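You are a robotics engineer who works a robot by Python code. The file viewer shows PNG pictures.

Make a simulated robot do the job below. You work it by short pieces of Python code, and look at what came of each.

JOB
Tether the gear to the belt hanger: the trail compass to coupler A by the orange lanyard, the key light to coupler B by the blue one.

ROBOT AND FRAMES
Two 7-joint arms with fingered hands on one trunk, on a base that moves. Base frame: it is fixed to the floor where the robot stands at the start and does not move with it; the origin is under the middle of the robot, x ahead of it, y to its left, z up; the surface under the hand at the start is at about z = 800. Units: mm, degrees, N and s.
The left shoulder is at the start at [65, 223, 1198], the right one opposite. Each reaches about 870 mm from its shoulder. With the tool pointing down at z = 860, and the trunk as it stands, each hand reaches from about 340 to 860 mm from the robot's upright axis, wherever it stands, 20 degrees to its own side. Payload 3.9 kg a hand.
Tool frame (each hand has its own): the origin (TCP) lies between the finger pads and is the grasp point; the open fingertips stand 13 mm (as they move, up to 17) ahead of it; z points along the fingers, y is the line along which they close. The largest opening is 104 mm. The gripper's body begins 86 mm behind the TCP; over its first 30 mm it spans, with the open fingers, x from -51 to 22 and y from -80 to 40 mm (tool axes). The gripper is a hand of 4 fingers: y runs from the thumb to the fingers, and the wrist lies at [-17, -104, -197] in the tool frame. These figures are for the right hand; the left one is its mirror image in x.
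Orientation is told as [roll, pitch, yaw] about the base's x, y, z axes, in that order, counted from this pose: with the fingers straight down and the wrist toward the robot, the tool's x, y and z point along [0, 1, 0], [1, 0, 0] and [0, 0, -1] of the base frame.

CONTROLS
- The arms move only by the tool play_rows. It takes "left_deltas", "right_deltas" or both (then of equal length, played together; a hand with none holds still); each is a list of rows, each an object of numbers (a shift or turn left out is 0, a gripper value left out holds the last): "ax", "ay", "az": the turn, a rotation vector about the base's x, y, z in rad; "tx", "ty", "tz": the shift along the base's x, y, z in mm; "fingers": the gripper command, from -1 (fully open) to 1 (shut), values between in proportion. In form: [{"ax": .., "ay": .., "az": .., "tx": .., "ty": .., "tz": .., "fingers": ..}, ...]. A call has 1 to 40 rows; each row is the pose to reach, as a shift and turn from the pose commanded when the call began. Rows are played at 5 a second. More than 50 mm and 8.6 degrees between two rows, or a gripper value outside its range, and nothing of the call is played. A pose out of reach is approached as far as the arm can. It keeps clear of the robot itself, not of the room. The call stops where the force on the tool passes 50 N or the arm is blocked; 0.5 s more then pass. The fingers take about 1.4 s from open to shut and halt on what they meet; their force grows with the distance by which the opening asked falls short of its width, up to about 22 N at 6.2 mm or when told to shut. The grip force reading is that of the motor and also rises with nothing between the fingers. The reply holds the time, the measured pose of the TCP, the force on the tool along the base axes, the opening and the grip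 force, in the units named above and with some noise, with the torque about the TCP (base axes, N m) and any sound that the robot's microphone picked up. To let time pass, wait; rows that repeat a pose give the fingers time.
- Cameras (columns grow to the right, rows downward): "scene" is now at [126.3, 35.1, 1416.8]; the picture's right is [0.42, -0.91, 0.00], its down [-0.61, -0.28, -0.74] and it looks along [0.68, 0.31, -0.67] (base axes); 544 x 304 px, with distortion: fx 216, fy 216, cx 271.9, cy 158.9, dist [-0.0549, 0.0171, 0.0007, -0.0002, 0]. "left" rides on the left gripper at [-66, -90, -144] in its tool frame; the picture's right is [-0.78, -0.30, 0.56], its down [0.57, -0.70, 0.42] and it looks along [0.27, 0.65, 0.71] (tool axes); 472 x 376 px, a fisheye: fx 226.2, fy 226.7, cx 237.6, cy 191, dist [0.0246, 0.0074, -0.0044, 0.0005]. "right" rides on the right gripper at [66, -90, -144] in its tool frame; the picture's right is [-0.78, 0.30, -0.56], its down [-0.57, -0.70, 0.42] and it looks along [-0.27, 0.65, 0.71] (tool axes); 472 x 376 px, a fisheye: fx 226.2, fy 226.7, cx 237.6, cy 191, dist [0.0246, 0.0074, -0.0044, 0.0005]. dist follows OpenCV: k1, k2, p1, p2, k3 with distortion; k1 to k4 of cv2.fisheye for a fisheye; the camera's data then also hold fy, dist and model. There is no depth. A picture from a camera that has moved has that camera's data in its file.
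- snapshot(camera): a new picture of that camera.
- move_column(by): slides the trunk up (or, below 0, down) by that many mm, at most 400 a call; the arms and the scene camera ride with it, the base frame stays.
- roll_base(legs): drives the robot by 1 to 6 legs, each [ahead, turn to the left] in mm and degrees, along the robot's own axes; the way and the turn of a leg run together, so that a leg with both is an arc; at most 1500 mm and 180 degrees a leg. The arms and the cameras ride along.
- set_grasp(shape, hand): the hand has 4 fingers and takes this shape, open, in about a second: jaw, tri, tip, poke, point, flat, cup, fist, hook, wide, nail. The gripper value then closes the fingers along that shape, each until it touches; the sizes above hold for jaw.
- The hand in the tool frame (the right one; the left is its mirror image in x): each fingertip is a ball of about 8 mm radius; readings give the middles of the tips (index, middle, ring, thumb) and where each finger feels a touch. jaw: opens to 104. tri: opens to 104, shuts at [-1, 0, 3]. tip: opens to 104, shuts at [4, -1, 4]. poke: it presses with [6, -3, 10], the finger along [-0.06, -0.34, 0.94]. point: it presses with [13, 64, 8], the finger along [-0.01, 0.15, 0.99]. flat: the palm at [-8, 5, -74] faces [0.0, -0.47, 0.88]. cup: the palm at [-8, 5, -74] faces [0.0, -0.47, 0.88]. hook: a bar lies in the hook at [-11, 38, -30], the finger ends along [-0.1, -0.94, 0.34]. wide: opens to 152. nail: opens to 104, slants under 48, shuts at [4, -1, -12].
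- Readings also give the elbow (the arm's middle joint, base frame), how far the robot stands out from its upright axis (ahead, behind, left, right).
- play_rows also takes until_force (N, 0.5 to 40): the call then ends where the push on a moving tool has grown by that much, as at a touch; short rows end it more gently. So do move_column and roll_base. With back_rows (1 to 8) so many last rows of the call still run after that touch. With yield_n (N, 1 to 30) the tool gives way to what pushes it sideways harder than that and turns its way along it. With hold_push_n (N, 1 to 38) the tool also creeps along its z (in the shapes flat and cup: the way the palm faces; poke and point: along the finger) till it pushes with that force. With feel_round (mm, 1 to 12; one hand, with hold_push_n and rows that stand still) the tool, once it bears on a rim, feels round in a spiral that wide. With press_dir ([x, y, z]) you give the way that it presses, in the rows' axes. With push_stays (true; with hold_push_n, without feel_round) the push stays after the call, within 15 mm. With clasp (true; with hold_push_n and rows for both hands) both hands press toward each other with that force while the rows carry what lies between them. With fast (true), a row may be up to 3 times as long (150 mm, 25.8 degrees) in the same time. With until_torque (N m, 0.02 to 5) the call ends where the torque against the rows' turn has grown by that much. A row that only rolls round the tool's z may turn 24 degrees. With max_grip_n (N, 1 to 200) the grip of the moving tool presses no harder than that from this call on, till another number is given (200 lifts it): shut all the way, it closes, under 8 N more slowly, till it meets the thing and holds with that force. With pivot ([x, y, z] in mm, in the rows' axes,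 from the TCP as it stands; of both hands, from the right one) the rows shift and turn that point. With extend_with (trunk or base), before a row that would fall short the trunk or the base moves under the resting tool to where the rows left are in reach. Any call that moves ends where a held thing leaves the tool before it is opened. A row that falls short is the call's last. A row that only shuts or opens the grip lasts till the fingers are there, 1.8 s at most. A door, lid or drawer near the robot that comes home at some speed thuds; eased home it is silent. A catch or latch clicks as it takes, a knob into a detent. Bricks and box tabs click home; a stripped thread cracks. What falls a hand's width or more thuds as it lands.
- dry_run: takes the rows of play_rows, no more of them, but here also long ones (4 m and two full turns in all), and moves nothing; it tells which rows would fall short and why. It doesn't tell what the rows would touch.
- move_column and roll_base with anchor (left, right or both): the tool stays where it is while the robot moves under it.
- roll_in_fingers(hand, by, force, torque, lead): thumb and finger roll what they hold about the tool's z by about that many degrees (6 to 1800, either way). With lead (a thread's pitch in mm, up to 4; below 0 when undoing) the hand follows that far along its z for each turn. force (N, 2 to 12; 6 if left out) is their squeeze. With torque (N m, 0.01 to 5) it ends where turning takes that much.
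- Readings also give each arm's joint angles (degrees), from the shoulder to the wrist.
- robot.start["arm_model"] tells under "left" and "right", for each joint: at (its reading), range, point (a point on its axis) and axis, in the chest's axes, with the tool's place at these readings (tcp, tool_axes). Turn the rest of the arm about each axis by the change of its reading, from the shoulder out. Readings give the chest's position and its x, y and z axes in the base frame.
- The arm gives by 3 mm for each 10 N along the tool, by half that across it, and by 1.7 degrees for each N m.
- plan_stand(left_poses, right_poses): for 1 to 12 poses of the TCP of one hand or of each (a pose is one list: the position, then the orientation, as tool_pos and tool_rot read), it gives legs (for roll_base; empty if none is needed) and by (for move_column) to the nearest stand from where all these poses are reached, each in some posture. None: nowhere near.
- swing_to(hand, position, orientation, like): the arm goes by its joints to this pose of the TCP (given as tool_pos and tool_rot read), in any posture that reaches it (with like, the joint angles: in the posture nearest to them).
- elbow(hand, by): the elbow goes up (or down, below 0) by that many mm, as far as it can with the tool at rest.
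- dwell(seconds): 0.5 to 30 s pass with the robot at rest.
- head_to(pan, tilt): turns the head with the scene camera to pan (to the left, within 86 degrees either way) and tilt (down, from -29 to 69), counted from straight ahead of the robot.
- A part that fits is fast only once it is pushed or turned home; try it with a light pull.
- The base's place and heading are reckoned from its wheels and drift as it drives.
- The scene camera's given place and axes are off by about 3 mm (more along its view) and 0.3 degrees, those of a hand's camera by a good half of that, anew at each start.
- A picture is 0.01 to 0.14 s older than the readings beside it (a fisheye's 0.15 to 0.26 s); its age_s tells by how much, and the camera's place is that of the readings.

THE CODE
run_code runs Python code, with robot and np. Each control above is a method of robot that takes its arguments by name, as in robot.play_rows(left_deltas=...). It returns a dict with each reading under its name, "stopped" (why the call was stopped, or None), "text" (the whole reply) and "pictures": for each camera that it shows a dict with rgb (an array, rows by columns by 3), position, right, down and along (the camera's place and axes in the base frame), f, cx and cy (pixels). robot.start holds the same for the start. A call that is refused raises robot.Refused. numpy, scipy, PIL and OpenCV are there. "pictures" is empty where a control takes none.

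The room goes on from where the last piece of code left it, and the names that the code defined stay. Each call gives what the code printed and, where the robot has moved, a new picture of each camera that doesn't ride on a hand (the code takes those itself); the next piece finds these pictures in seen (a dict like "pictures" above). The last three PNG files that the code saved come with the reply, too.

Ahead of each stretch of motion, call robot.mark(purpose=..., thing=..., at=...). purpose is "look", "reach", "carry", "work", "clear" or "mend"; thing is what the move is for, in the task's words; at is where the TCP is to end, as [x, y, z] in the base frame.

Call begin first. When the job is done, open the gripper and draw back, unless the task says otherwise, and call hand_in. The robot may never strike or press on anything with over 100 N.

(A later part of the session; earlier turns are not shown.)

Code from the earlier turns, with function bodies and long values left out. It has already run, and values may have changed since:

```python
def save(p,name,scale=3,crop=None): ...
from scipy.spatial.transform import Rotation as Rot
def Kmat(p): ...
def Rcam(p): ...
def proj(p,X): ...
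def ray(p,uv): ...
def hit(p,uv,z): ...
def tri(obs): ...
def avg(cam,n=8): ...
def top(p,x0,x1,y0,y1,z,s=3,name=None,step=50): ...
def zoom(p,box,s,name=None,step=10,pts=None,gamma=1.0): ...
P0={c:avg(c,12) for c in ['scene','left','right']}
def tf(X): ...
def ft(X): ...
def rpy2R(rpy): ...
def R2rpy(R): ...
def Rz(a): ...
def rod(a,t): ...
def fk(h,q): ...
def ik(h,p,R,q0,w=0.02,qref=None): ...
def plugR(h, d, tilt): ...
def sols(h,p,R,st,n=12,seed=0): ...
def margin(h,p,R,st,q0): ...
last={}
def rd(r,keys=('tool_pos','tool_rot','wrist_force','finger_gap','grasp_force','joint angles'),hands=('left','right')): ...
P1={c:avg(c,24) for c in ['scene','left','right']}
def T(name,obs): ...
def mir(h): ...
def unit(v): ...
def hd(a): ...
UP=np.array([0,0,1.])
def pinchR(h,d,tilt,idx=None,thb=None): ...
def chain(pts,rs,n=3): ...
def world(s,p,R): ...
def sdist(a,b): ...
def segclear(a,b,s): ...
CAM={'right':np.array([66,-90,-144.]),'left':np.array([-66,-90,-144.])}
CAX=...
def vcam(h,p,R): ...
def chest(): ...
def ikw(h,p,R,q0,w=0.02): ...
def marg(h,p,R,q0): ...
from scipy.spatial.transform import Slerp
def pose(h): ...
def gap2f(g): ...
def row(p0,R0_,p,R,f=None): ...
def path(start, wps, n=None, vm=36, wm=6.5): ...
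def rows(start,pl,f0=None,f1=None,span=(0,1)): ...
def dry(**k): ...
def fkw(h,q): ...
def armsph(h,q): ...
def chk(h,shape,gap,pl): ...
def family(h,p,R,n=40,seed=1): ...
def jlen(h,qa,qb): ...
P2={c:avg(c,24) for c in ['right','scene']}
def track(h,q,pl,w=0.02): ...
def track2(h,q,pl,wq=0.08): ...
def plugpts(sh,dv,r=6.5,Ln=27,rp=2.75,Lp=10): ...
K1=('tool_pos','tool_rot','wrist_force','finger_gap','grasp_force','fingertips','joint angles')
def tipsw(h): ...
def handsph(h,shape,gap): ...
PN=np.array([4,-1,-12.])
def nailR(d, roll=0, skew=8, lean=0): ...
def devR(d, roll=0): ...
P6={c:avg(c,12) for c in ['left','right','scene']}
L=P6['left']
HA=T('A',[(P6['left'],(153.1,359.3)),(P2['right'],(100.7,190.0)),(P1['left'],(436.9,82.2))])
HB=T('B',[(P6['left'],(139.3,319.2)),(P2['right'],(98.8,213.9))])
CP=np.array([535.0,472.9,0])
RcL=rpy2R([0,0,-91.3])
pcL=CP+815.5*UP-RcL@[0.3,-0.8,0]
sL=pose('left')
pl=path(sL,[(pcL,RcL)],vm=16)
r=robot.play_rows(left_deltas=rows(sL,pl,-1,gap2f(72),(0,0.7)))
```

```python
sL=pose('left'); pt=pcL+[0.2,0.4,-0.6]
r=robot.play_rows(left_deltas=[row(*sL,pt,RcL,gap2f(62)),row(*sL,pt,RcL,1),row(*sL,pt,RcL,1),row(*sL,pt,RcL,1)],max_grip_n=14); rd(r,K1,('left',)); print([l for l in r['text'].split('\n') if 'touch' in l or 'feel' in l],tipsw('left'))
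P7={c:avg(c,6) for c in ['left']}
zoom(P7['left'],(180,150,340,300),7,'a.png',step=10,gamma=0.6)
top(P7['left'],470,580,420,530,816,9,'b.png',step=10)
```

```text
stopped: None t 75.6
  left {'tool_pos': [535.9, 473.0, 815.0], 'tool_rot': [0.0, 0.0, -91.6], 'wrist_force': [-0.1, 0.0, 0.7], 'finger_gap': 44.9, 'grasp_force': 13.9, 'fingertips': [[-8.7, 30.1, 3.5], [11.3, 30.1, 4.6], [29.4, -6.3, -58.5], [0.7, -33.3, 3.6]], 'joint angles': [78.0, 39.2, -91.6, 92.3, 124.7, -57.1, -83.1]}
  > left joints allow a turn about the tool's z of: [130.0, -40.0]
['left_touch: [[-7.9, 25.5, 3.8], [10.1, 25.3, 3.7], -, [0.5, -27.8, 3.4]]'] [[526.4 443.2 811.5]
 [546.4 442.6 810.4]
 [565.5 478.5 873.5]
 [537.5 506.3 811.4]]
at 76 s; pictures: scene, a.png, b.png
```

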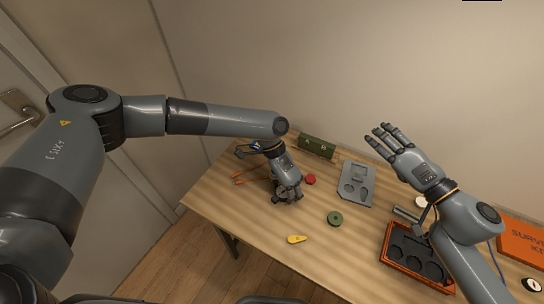

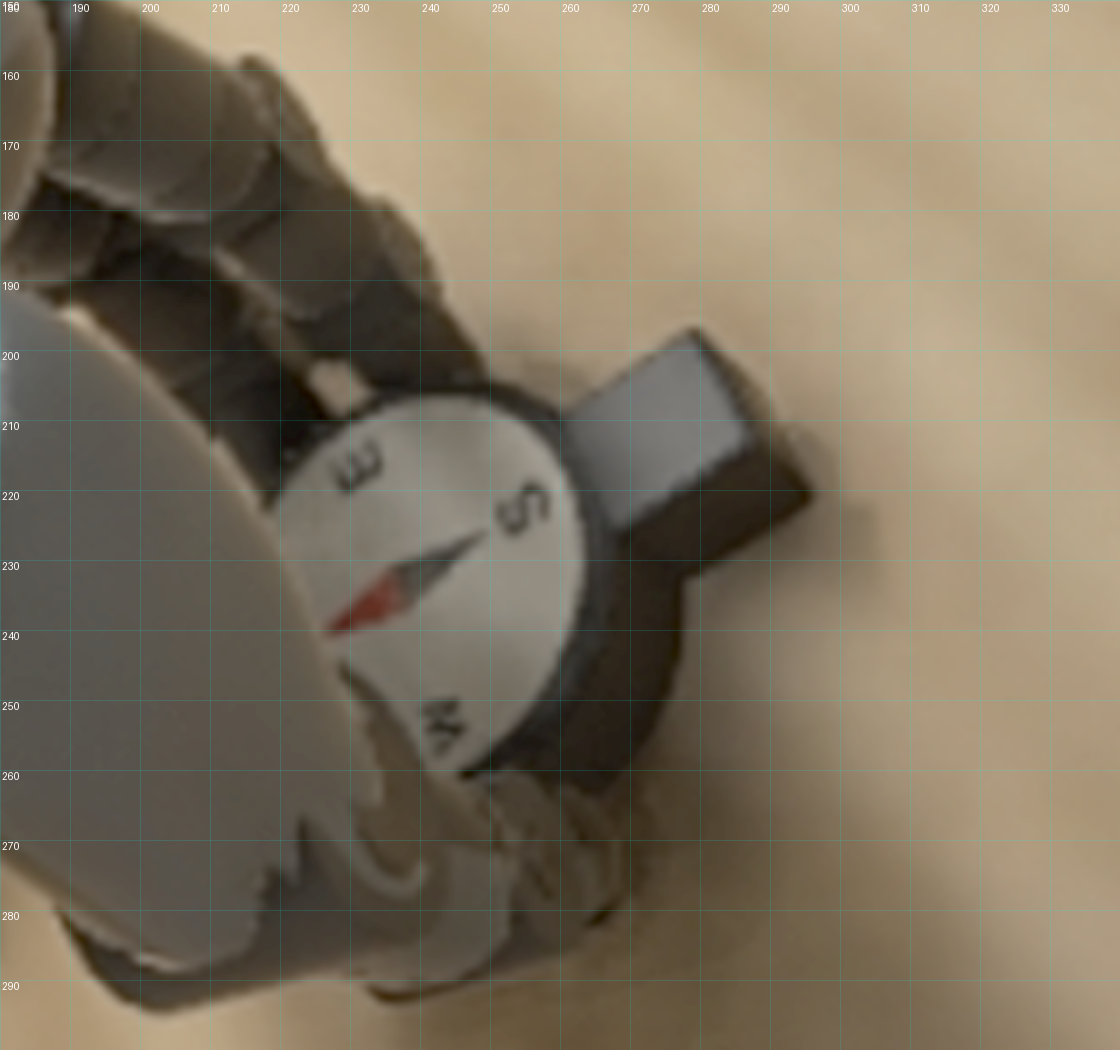

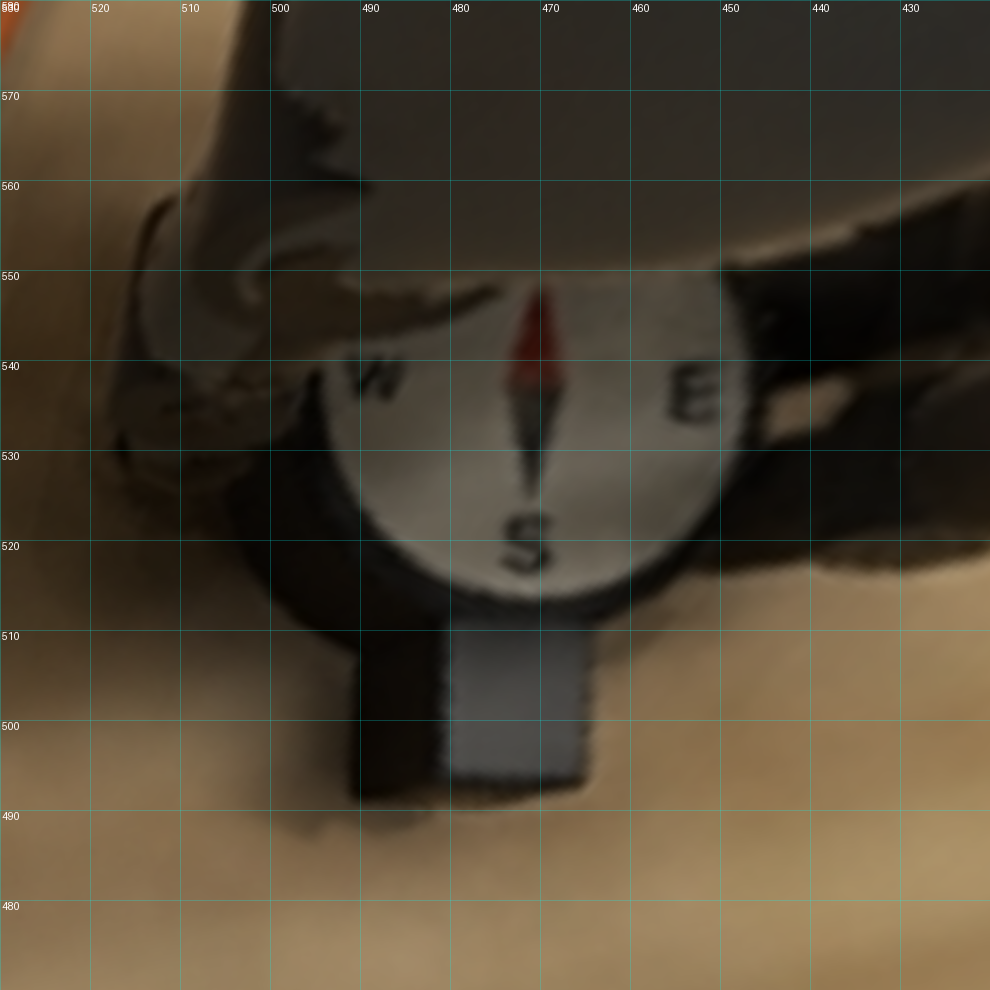

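```python
L=P7['left']
a=hit(L,(277.6,196.5),816); b=hit(L,(287.5,212.7),816); c=hit(L,(296.3,220.7),800.5); d_=hit(L,(277.5,232.7),800.5); e=hit(L,(268.5,225.5),816); print(a,b,c,d_,e)
def campose(h,p):
    # tool pose from a hand camera's data
    Rt=Rcam(p).T@MOUNT[h][0]; return p['position']-Rt@MOUNT[h][1],Rt
MOUNT={}
for h in ('left','right'):
    Ms=[];ts=[]
    pr=[(robot.start,P0),(None,None)]
    Rt=rpy2R(robot.start[h+'_tool_rot']); 
    u,s,vt=np.linalg.svd(CAX[h]); MOUNT[h]=(u@vt,CAM[h])
    print(h,Rcam(P0[h])@Rt,Rt.T@(P0[h]['position']-robot.start[h+'_tool_pos']))
pL_,RL_=pose('left')
SOCK=RL_.T@(np.array([(a[0]+b[0])/2,(a[1]+b[1])/2,808.3])-pL_); SDIR=RL_.T@hd(178); print(SOCK,SDIR*100)
robot.mark(purpose='reach',thing='orange lanyard',at=[462,601,797])
r=robot.set_grasp(shape='nail',hand='right'); rd(r,K1,('right',))
```

```text
[493.7 464.1 816. ] [493.6 481.  816. ] [493.2 482.4 800.5] [511.  481.7 800.5] [510.7 480.6 816. ]
left [[-0.8 -0.3  0.6]
 [ 0.6 -0.7  0.4]
 [ 0.3  0.6  0.7]] [ -66.2  -90.8 -144.7]
right [[-0.8  0.3 -0.6]
 [-0.6 -0.7  0.4]
 [-0.3  0.6  0.7]] [  66.2  -89.2 -144. ]
[-42.2   1.6   6.7] [-100.    -0.7    0. ]
stopped: None t 76.5
  right {'tool_pos': [730.7, 313.7, 985.4], 'tool_rot': [-51.9, -42.1, 111.9], 'wrist_force': [-0.2, -0.7, 0.6], 'finger_gap': 97.9, 'grasp_force': 0.0, 'fingertips': [[12.0, 58.7, 2.4], [-10.4, -2.5, -40.6], [-29.9, -7.0, -49.8], [0.5, -59.8, 0.2]], 'joint angles': [-28.2, 41.2, -0.8, 122.0, -38.3, 18.8, 39.8]}
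at 76 s; pictures: scene
```

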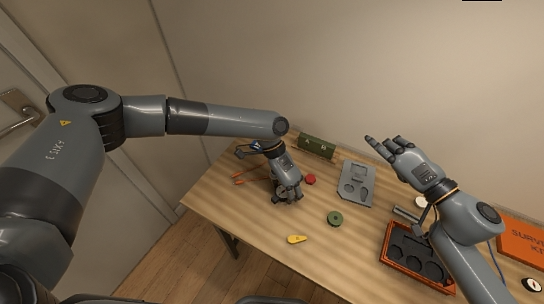

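```python
def sockpose(M,d,roll=0,S=None,SD=None):
    # left tool pose that puts the socket mouth at M, taking a plug of heading d
    S=SOCK if S is None else S; SD=unit(SDIR if SD is None else SD)
    R=devR(d,roll); v=R@SD; ax=np.cross(v,-hd(d)); R=Rot.from_rotvec(ax/max(np.linalg.norm(ax),1e-9)*np.arcsin(np.linalg.norm(ax))).as_matrix()@R
    return M-R@S,R
def both(plL,plR,shL,gL,shR,gR):
    a=handsph('left',shL,gL); b=handsph('right',shR,gR)
    qL=track2('left',last['left_joint angles'],plL,0.05); qR=track2('right',last['right_joint angles'],plR,0.05)
    print('hand gap',[int(sdist(np.r_[world(a,*x),armsph('left',ql[:7])],np.r_[world(b,*y),armsph('right',qr[:7])])) for x,y,ql,qr in zip(plL,plR,qL,qR)])
    print(qL[-1],'\n',qR[-1])
def pad(pl,n,start=None,delay=0): return [start]*delay+pl+[pl[-1]]*(n-len(pl)-delay)
sL=pose('left'); sR=pose('right')
Pq=np.array([520,590,900.]); dq=132
pw,Rw=sockpose(Pq+125*hd(dq)+45*UP,dq)
sl=Slerp([0,1],Rot.from_matrix([sL[1],Rw]))
plL=path(sL,[(sL[0]+[0,3,40],sl(0.02).as_matrix()),(np.array([490,600,925]),sl(0.5).as_matrix()),(pw,Rw)],vm=36,wm=7.5)
SH2=np.array([451.8,607.5,807]); d2=150.; G2=SH2-12*hd(d2)
Rn=nailR(d2,0,8); pn=G2-Rn@PN
sl=Slerp([0,1],Rot.from_matrix([sR[1],Rn]))
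plR=path(sR,[(np.array([590,470,930]),sl(0.7).as_matrix()),(pn+45*UP,Rn)],vm=32)
n=len(plL)+7; print(len(plL),len(plR))
plL=pad(plL,n); plR=pad(plR,n,sR,n-len(plR))
both(plL,plR,'tri',50,'nail',60); chk('right','nail',60,plR); chk('left','tri',50,plL)
print('at grasp',sdist(world(handsph('left','tri',50),pw,Rw),world(handsph('right','nail',23),pn,Rn)))
rl=rows(sL,plL); rr=rows(sR,plR,-1,gap2f(23),(0.45,0.85)); dry(left_deltas=rl,right_deltas=rr)
```

```text
21 17
hand gap [176, 166, 166, 173, 186, 204, 223, 237, 252, 268, 283, 290, 290, 282, 274, 267, 261, 244, 224, 195, 168, 142, 118, 98, 84, 60, 47, 41]
[  64.4   96.2  -83.9  135.6   42.8  -50.4   77.4    0.   -16.4  653.6 1254.7] 
 [ 32.6   4.9 -62.   95.3  -1.8 -85.8  62.9   0.  507.7 182.5 954.8]
right lowest [929, 929, 929, 929, 929, 929, 929, 929, 929, 929, 929, 933, 942, 952, 949, 944, 940, 935, 929, 924, 916, 907, 897, 885, 872, 858, 848, 844] 
  wall gap [128, 128, 128, 128, 128, 128, 128, 128, 128, 128, 128, 131, 136, 144, 153, 162, 169, 175, 181, 189, 197, 207, 217, 227, 238, 249, 256, 260]
left lowest [817, 840, 855, 868, 878, 886, 894, 900, 905, 909, 913, 918, 922, 926, 929, 933, 935, 937, 939, 940, 940, 940, 940, 940, 940, 940, 940, 940] 
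  wall gap [184, 186, 197, 209, 223, 231, 231, 231, 232, 234, 236, 241, 246, 253, 260, 266, 271, 277, 283, 288, 291, 291, 291, 291, 291, 291, 291, 291]
at grasp 72.36263776792856
every row is in reach
left fingertips at the last pose, as now bent (base frame): [[434.0, 725.0, 948.0], [420.0, 740.0, 948.0], [382.0, 731.0, 1016.0], [381.0, 689.0, 948.0]]
right fingertips at the last pose, as now bent (base frame): [[492.0, 653.0, 836.0], [473.0, 590.0, 881.0], [486.0, 576.0, 890.0], [429.0, 552.0, 839.0]]
at 76 s; pictures: scene
```

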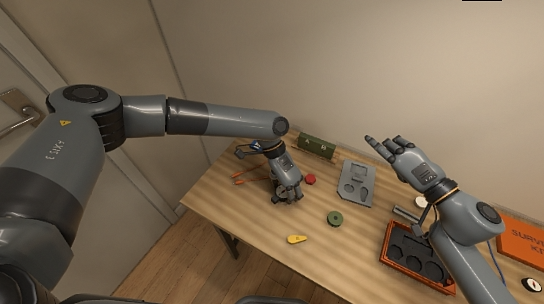

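```python
plL0=plL[:21]; plR0=plR[-17:]; n=24
plL=pad(plL0,n); plR=pad(plR0,n,sR,n-17); both(plL,plR,'tri',50,'nail',60)
rl=rows(sL,plL); rr=rows(sR,plR,-1,gap2f(23),(0.35,0.8))
t=robot.dry_run(left_deltas=rl,right_deltas=rr)['text']; print(t[:200])
if 'every row' in t:
    robot.mark(purpose='reach',thing='orange lanyard',at=pn.round().tolist())
    r=robot.play_rows(left_deltas=rl,right_deltas=rr); rd(r,K1); print(pn+45*UP,R2rpy(Rn))
    P8={c:avg(c,8) for c in ['right','left','scene']}
    zoom(P8['right'],(0,0,472,376),3,'a.png',step=20,gamma=0.7)
    zoom(P8['right'],(170,160,320,290),9,'b.png',step=5,gamma=0.6,pts=np.r_[tipsw('right'),[G2,SH2]])
    zoom(P8['left'],(0,0,472,376),3,'c.png',step=20,gamma=0.7)
```

```text
hand gap [176, 166, 166, 173, 186, 204, 223, 229, 228, 218, 208, 197, 187, 179, 172, 166, 155, 132, 113, 96, 84, 60, 47, 41]
[  65.6   96.2  -85.3  135.6   42.7  -50.1   77.6    0.   -15.9  653.5 1256.1] 
 [ 32.3   4.7 -61.8  95.2  -2.1 -85.8  62.6   0.  506.1 182.3 954. ]
every row is in reach
left fingertips at the last pose, as now bent (base frame): [[434.0, 725.0, 948.0], [420.0, 740.0, 948.0], [382.0, 731.0, 1016.0], [381.0, 689.0, 948.0]]
right fingertips at the 
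stopped: None t 81.8
  left {'tool_pos': [406.8, 713.0, 952.1], 'tool_rot': [0.1, -0.5, 42.5], 'wrist_force': [-0.4, -1.1, -0.2], 'finger_gap': 44.8, 'grasp_force': 13.4, 'fingertips': [[-8.8, 29.2, 3.4], [10.7, 28.7, 4.5], [30.0, -4.0, -64.0], [0.2, -34.2, 2.8]], 'joint angles': [89.9, 95.9, -113.7, 135.1, 38.0, -45.3, 84.0]}
  right {'tool_pos': [465.9, 599.6, 840.4], 'tool_rot': [0.0, -0.1, 52.1], 'wrist_force': [0.0, -0.2, 0.3], 'finger_gap': 23.2, 'grasp_force': 0.0, 'fingertips': [[9.3, 18.2, -12.0], [-11.6, -3.3, -45.8], [-30.1, -7.3, -54.1], [0.8, -20.1, -12.5]], 'joint angles': [35.2, 7.2, -64.8, 95.6, 0.8, -85.2, 66.4]}
  > left joints allow a turn about the tool's z of: [30.0, -100.0]
  > right joints allow a turn about the tool's z of: [40.0, -160.0]
[466.  599.8 840. ] [ 0.  0. 52.]
at 82 s; pictures: scene, a.png, b.png, c.png
```

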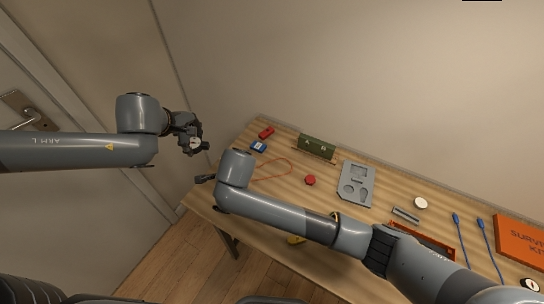

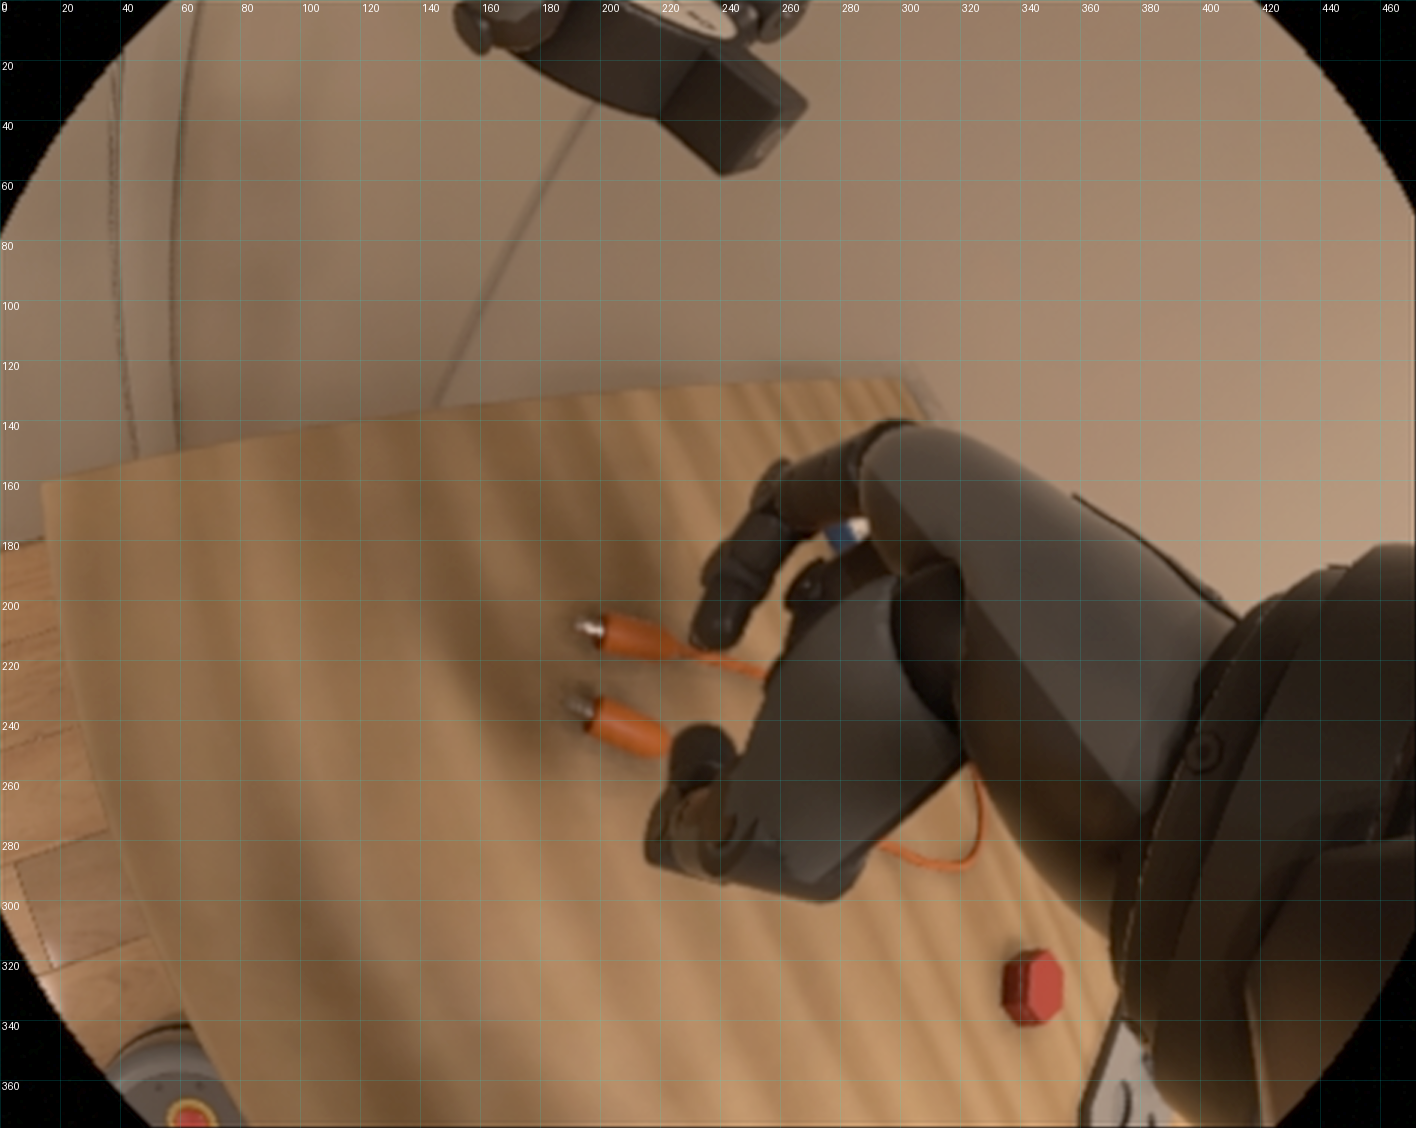

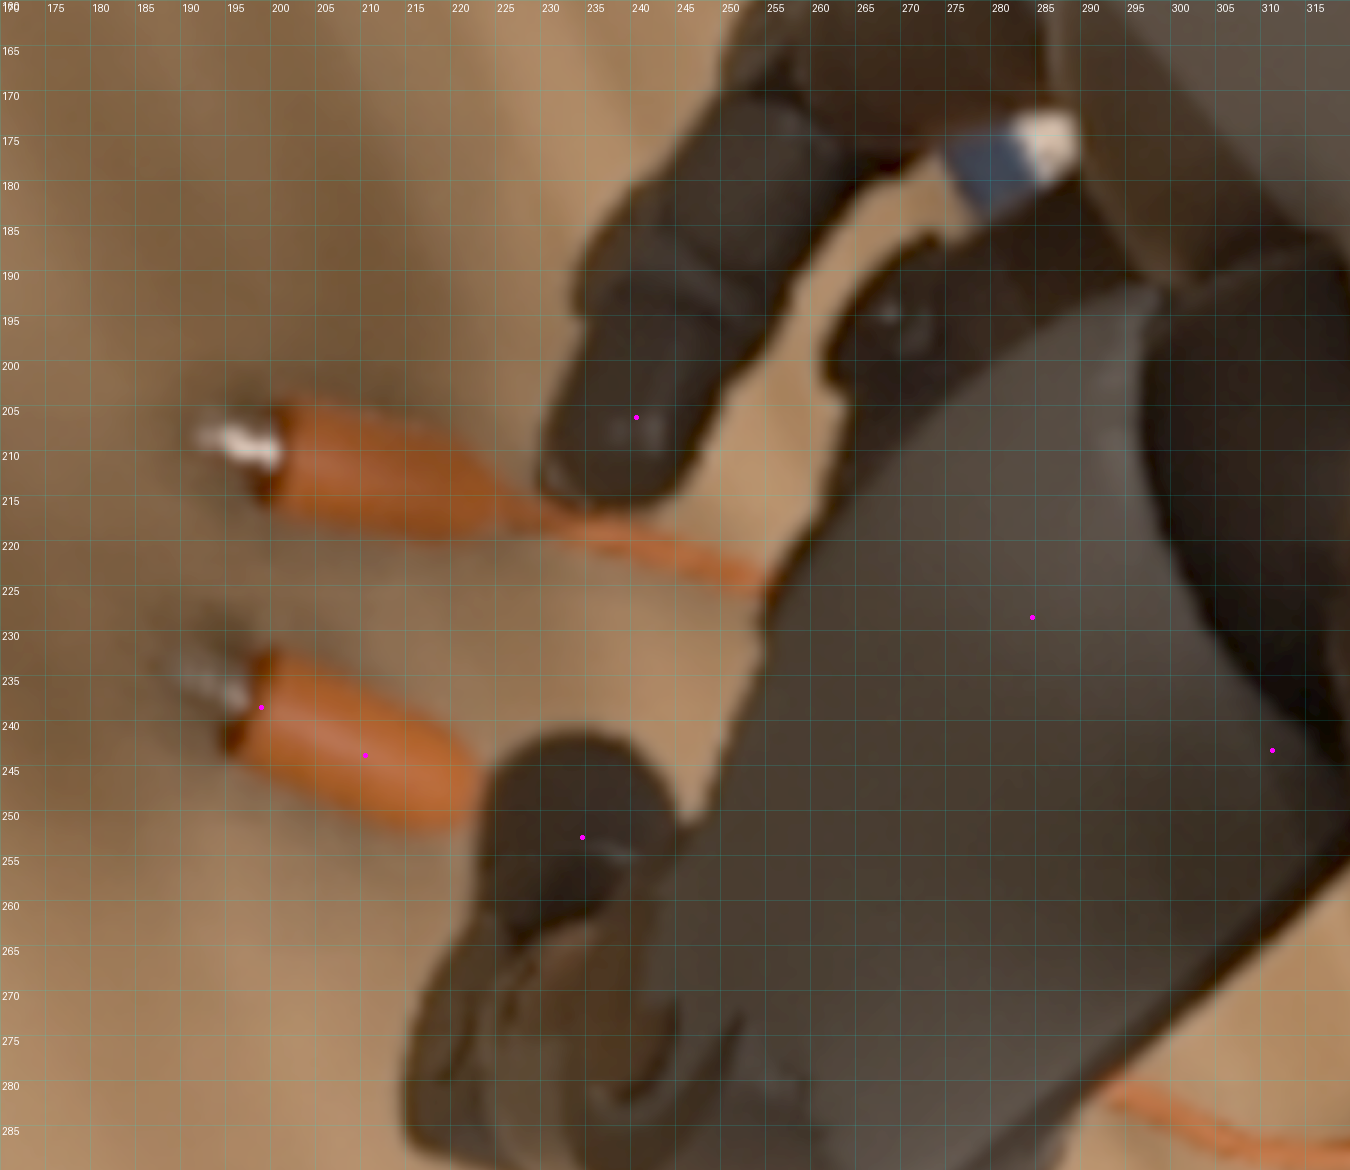

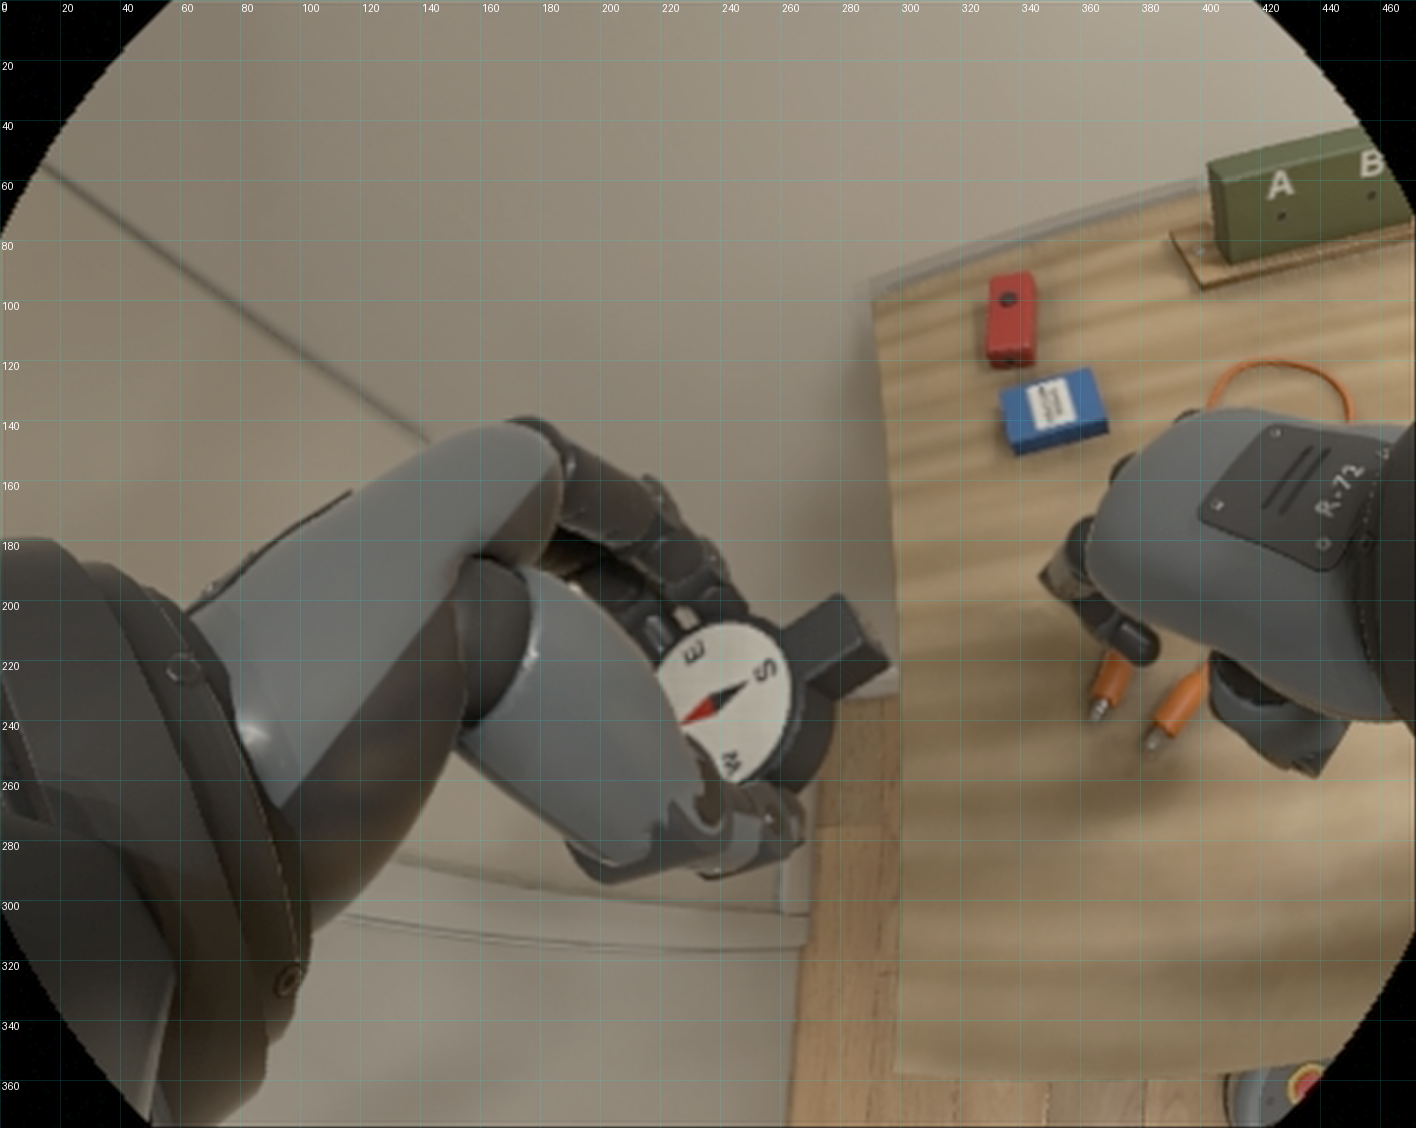

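```python
PN=np.array([4.6,-1,-12.2])
SH2=np.array([451.3,607.8,807]); G2=SH2-12*hd(d2)
Rn=nailR(d2,0,10); pn=G2+2.5*UP-Rn@PN+1.7*hd(d2+90); print(pn)
sR=pose('right')
r=robot.play_rows(right_deltas=rows(sR,path(sR,[(pn+9*UP,Rn)],vm=14),gap2f(23),gap2f(20),(0,0.5))); rd(r,K1,('right',))
sR=pose('right'); e=pn+9*UP-sR[0]; print(e)
r=robot.play_rows(right_deltas=[row(*sR,sR[0]+np.r_[e[:2],-z],Rn) for z in (3,6,8,10,12,14)],until_force=3); rd(r,K1,('right',)); print(tipsw('right'),[l for l in r['text'].split('\n') if 'touch' in l])
P9={c:avg(c,5) for c in ['right','left']}
zoom(P9['right'],(180,160,300,280),10,'a.png',step=5,gamma=0.6,pts=tipsw('right')[[0,3]])
zoom(P9['left'],(340,180,440,280),10,'b.png',step=5,gamma=0.6,pts=tipsw('right')[[0,3]])
```

```text
[465.  598.1 797.3]
stopped: None t 83.0
  right {'tool_pos': [465.5, 597.5, 805.4], 'tool_rot': [0.0, 0.0, 49.9], 'wrist_force': [0.4, 0.4, 0.7], 'finger_gap': 20.2, 'grasp_force': 0.0, 'fingertips': [[8.9, 15.5, -12.0], [-11.6, -3.3, -45.8], [-30.1, -7.3, -54.1], [0.2, -19.2, -13.1]], 'joint angles': [33.8, 7.0, -67.1, 91.6, -1.3, -82.1, 70.3]}
  > right joints allow a turn about the tool's z of: [30.0, -150.0]
[-0.5  0.6  0.9]
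stopped: stopped in row 2 (right hand): the force on the tool changed by as much as was asked; the commanded pose now lies on the row's line, as far along as the tool got t 84.0
  right {'tool_pos': [464.6, 598.4, 805.1], 'tool_rot': [0.0, -0.1, 49.9], 'wrist_force': [0.9, 0.1, 1.9], 'finger_gap': 20.4, 'grasp_force': 0.1, 'fingertips': [[9.5, 17.1, -12.3], [-11.6, -3.3, -45.8], [-30.1, -7.3, -54.1], [0.2, -19.2, -13.1]], 'joint angles': [33.8, 6.8, -67.1, 91.3, -1.5, -81.9, 70.3]}
  > right joints allow a turn about the tool's z of: [30.0, -150.0]
  > stopped in row 2 (right hand): the force on the tool changed by as much as was asked; the commanded pose now lies on the row's line, as far along as the tool got
[[468.3 617.6 817.4]
 [471.3 588.3 850.9]
 [482.9 573.4 859.2]
 [452.1 583.8 818.2]] ['left_touch: [[-9.0, 23.7, 4.0], [10.4, 24.2, 4.1], -, [1.0, -27.9, 3.1]]', 'right_touch: [[11.1, 33.1, -6.8], -, -, -]']
at 84 s; pictures: scene, a.png, b.png
```

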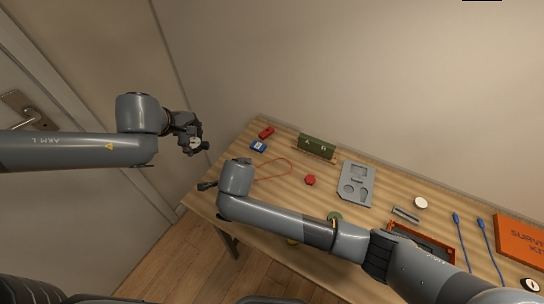

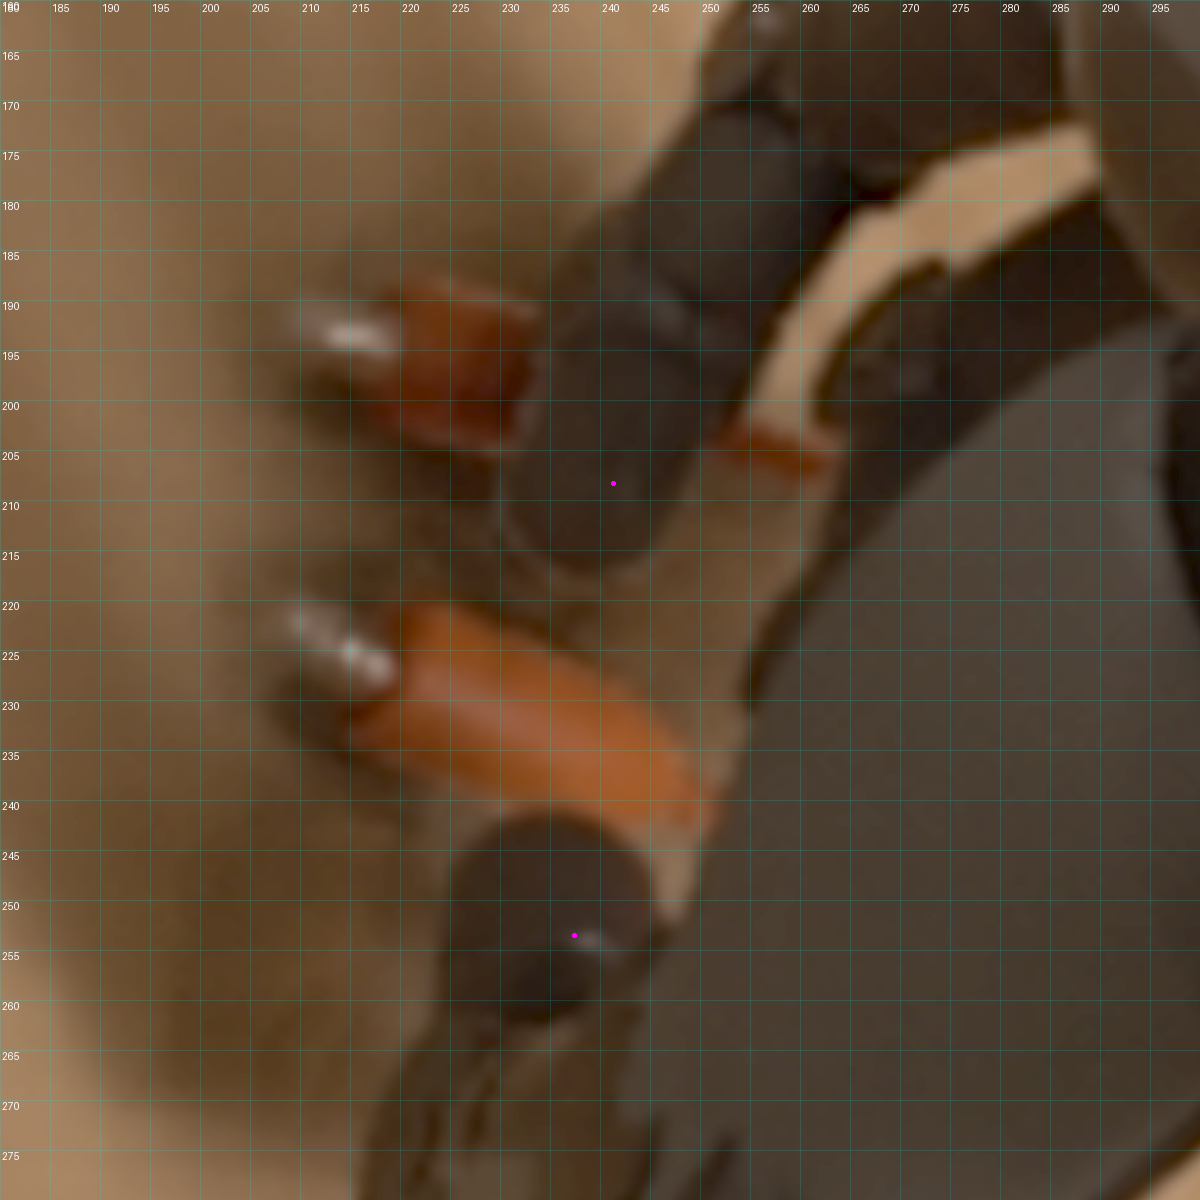

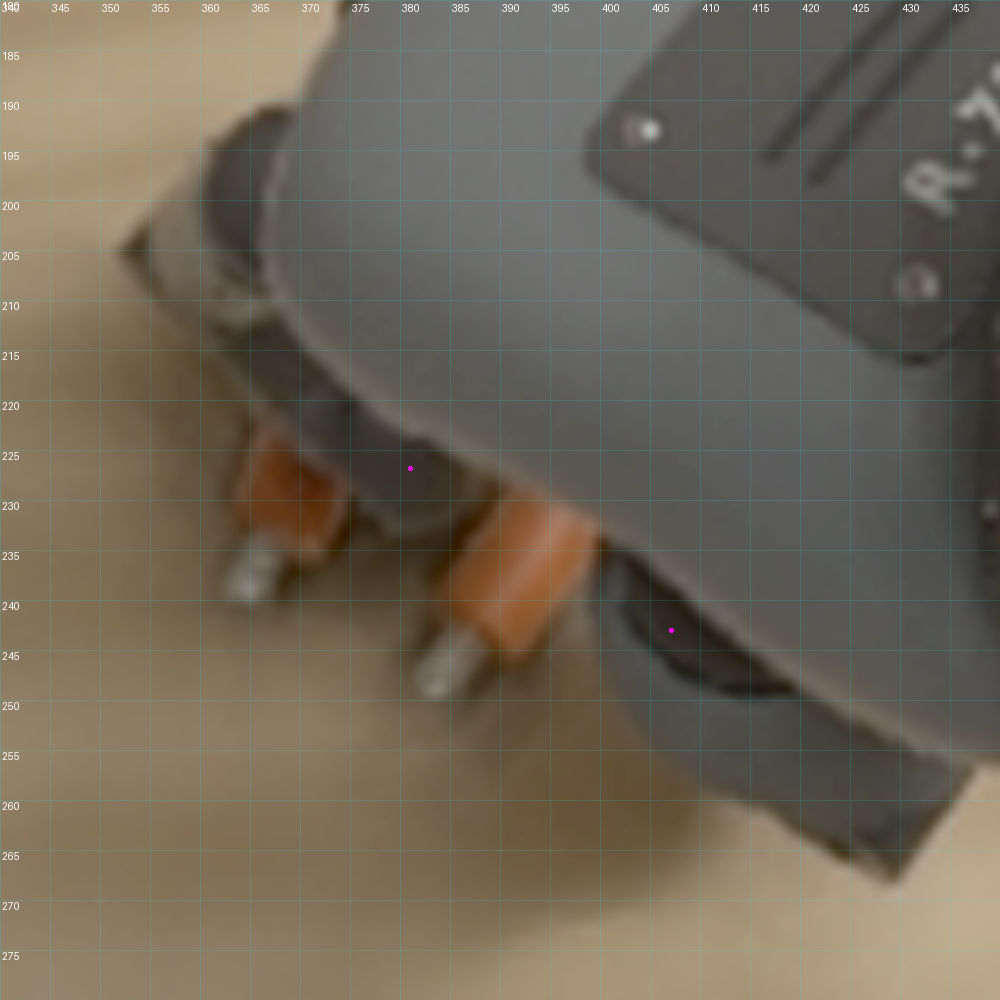

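```python
nv=hd(d2+90-180); pn0=G2-Rn@PN; 
def at(n,z): return np.r_[(pn0+n*nv)[:2],z]
sR=pose('right')
robot.mark(purpose='mend',thing='orange lanyard',at=at(0,815).round().tolist())
seq=[(-3,813,20),(-8,824,28),(-14,829,42),(-18,828,52),(-18.6,825,52)]
r=robot.play_rows(right_deltas=[row(*sR,at(n,z),Rn,gap2f(g)) for n,z,g in seq]); rd(r,K1,('right',))
ti=tipsw('right')[0]; print('index n,d,z',(ti-G2)@nv,(ti-G2)@hd(d2),ti[2])
sR=pose('right'); e=(15.7-(ti-G2)@nv)*nv; dz=ti[2]-811
r=robot.play_rows(right_deltas=[row(*sR,sR[0]+e-UP*dz*s,Rn) for s in (0.4,0.8,1)],until_force=4); rd(r,K1,('right',)); print(tipsw('right'))
if r['stopped'] is None:
    sR=pose('right'); z0=sR[0][2]
    seq=[(-15,z0,54),(-10,z0,59),(-5,z0,65),(-1,z0,71),(0,z0,74),(0,z0+1,60),(0,z0+1,46),(0,z0,32),(0,812,23),(0,808,22)]
    r=robot.play_rows(right_deltas=[row(*sR,at(n,z),Rn,gap2f(g)) for n,z,g in seq]); rd(r,K1,('right',)); print(tipsw('right'))
P9={c:avg(c,5) for c in ['right','left']}
zoom(P9['right'],(170,140,310,290),8,'a.png',step=5,gamma=0.6,pts=np.r_[tipsw('right')[[0,3]],[SH2,G2]])
zoom(P9['left'],(320,160,440,280),9,'b.png',step=5,gamma=0.6,pts=tipsw('right')[[0,3]])
```

```text
stopped: None t 85.4
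  right {'tool_pos': [456.5, 584.3, 825.6], 'tool_rot': [0.0, 0.3, 50.0], 'wrist_force': [-0.2, -0.2, -0.3], 'finger_gap': 52.1, 'grasp_force': 0.1, 'fingertips': [[9.6, 32.0, -9.2], [-11.6, -3.3, -45.8], [-30.1, -7.3, -54.1], [-0.1, -35.9, -10.3]], 'joint angles': [32.6, 7.6, -66.5, 96.9, -1.6, -86.4, 69.2]}
  > right joints allow a turn about the tool's z of: [30.0, -170.0]
index n,d,z 15.47628067256279 -0.364207968977931 834.632323046071
stopped: stopped in row 3 (right hand): the force on the tool changed by as much as was asked; the commanded pose now lies on the row's line, as far along as the tool got t 87.2
  right {'tool_pos': [456.4, 584.1, 802.9], 'tool_rot': [0.1, -0.2, 50.0], 'wrist_force': [-0.5, 0.6, 0.8], 'finger_gap': 52.2, 'grasp_force': 0.1, 'fingertips': [[10.0, 33.0, -9.8], [-11.6, -3.3, -45.8], [-30.1, -7.3, -54.1], [-0.1, -35.9, -10.3]], 'joint angles': [31.4, 7.8, -68.0, 94.2, -3.5, -83.0, 70.6]}
  > right joints allow a turn about the tool's z of: [30.0, -170.0]
  > stopped in row 3 (right hand): the force on the tool changed by as much as was asked; the commanded pose now lies on the row's line, as far along as the tool got
[[469.9 615.8 812.8]
 [463.1 573.9 848.7]
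 [474.7 559.  856.9]
 [433.4 556.5 813.1]]
at 87 s; pictures: scene, a.png, b.png
```

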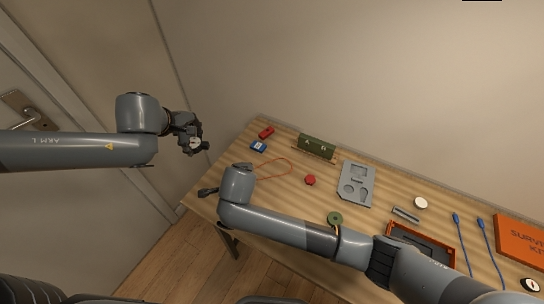

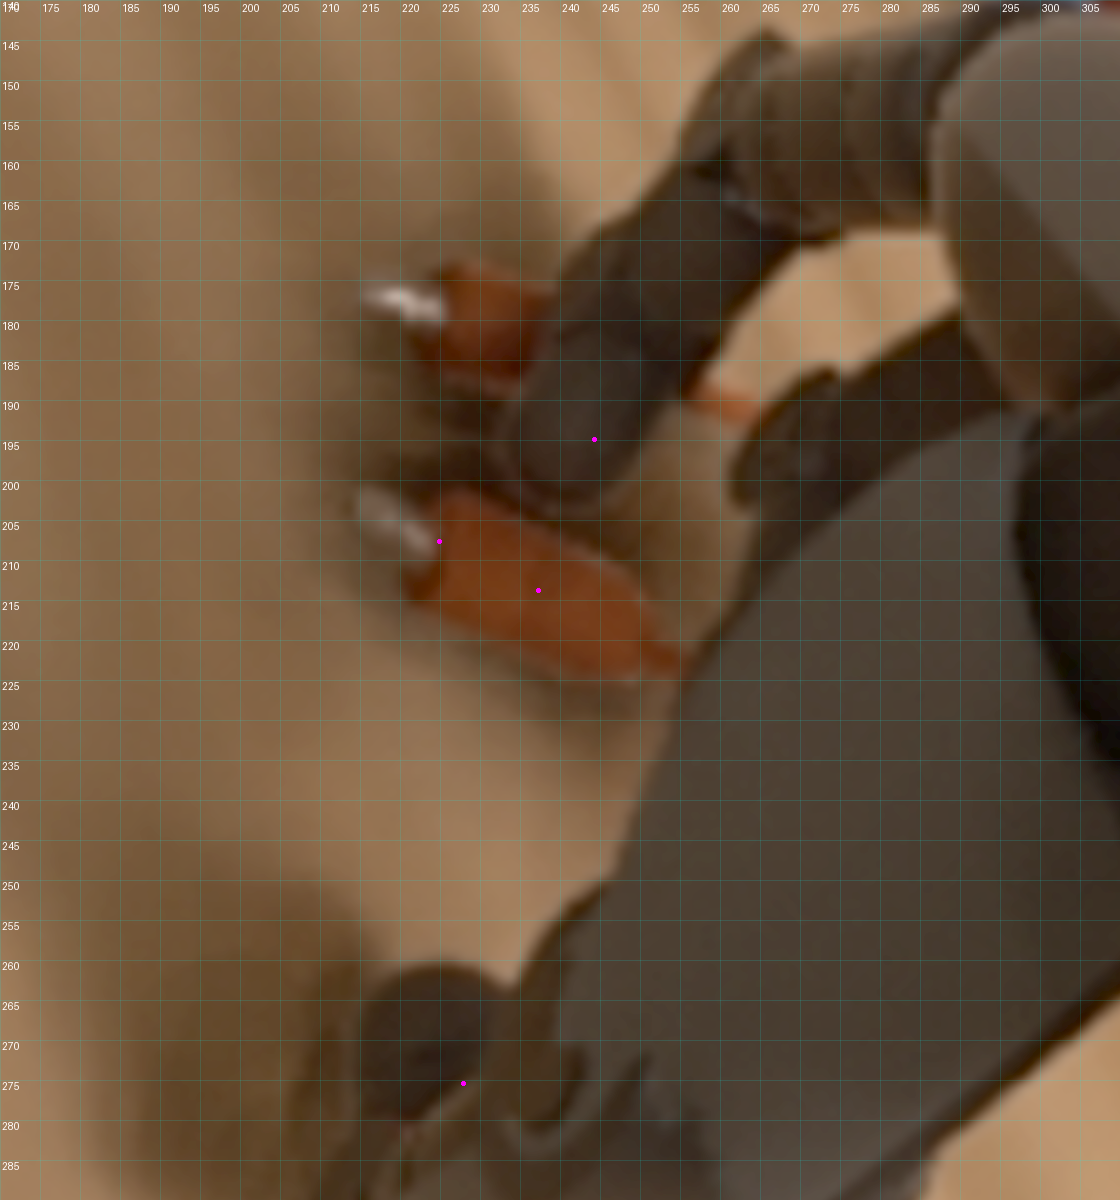

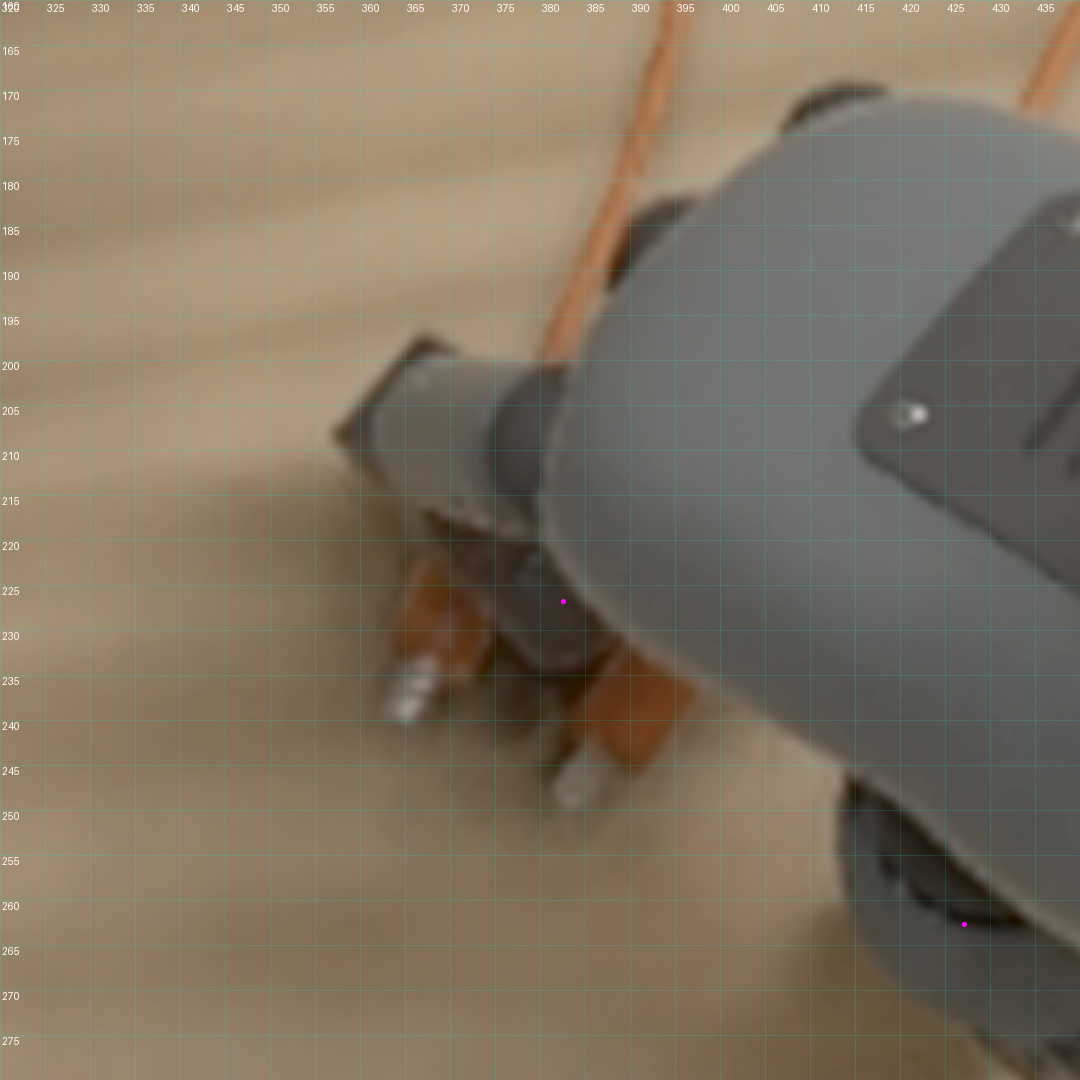

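```python
print([l for l in r['text'].split('\n') if 'touch' in l])
sR=pose('right')
seq=[(-2,0,50),(-6,-0.5,45),(-10,-1.5,39),(-13,-2.3,33),(-15,-3,27),(-16,-3,23),(-14,-3,23)]
robot.mark(purpose='mend',thing='orange lanyard',at=(sR[0]-14*nv-3*UP).round().tolist())
r=robot.play_rows(right_deltas=[row(*sR,sR[0]+n*nv+z*UP,Rn,gap2f(g)) for n,z,g in seq]); rd(r,K1,('right',)); print(tipsw('right'),[l for l in r['text'].split('\n') if 'touch' in l])
P9={c:avg(c,5) for c in ['right','left']}
zoom(P9['right'],(170,140,310,290),8,'a.png',step=5,gamma=0.6,pts=tipsw('right')[[0,3]])
zoom(P9['left'],(340,180,460,300),9,'b.png',step=5,gamma=0.6,pts=tipsw('right')[[0,3]])
```

```text
['left_touch: [[-7.7, 23.5, 4.0], [10.2, 24.2, 4.3], -, [0.3, -28.1, 3.3]]', 'right_touch: [[13.3, 45.1, -7.9], -, -, -]']
stopped: None t 89.1
  right {'tool_pos': [450.0, 572.5, 800.1], 'tool_rot': [-0.1, -0.1, 49.8], 'wrist_force': [-0.6, -0.4, -0.9], 'finger_gap': 22.0, 'grasp_force': 0.0, 'fingertips': [[9.2, 17.5, -11.7], [-11.6, -3.3, -45.8], [-30.1, -7.3, -54.1], [1.0, -19.6, -13.3]], 'joint angles': [29.6, 8.7, -68.9, 96.5, -4.7, -83.8, 71.0]}
  > right joints allow a turn about the tool's z of: [30.0, -180.0]
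[[454.2 591.8 811.8]
 [456.6 562.5 845.9]
 [468.1 547.5 854.2]
 [436.6 558.2 813.4]] ['left_touch: [[-8.3, 24.0, 4.2], [9.6, 24.9, 4.6], -, [-0.1, -28.5, 3.1]]']
at 89 s; pictures: scene, a.png, b.png
```

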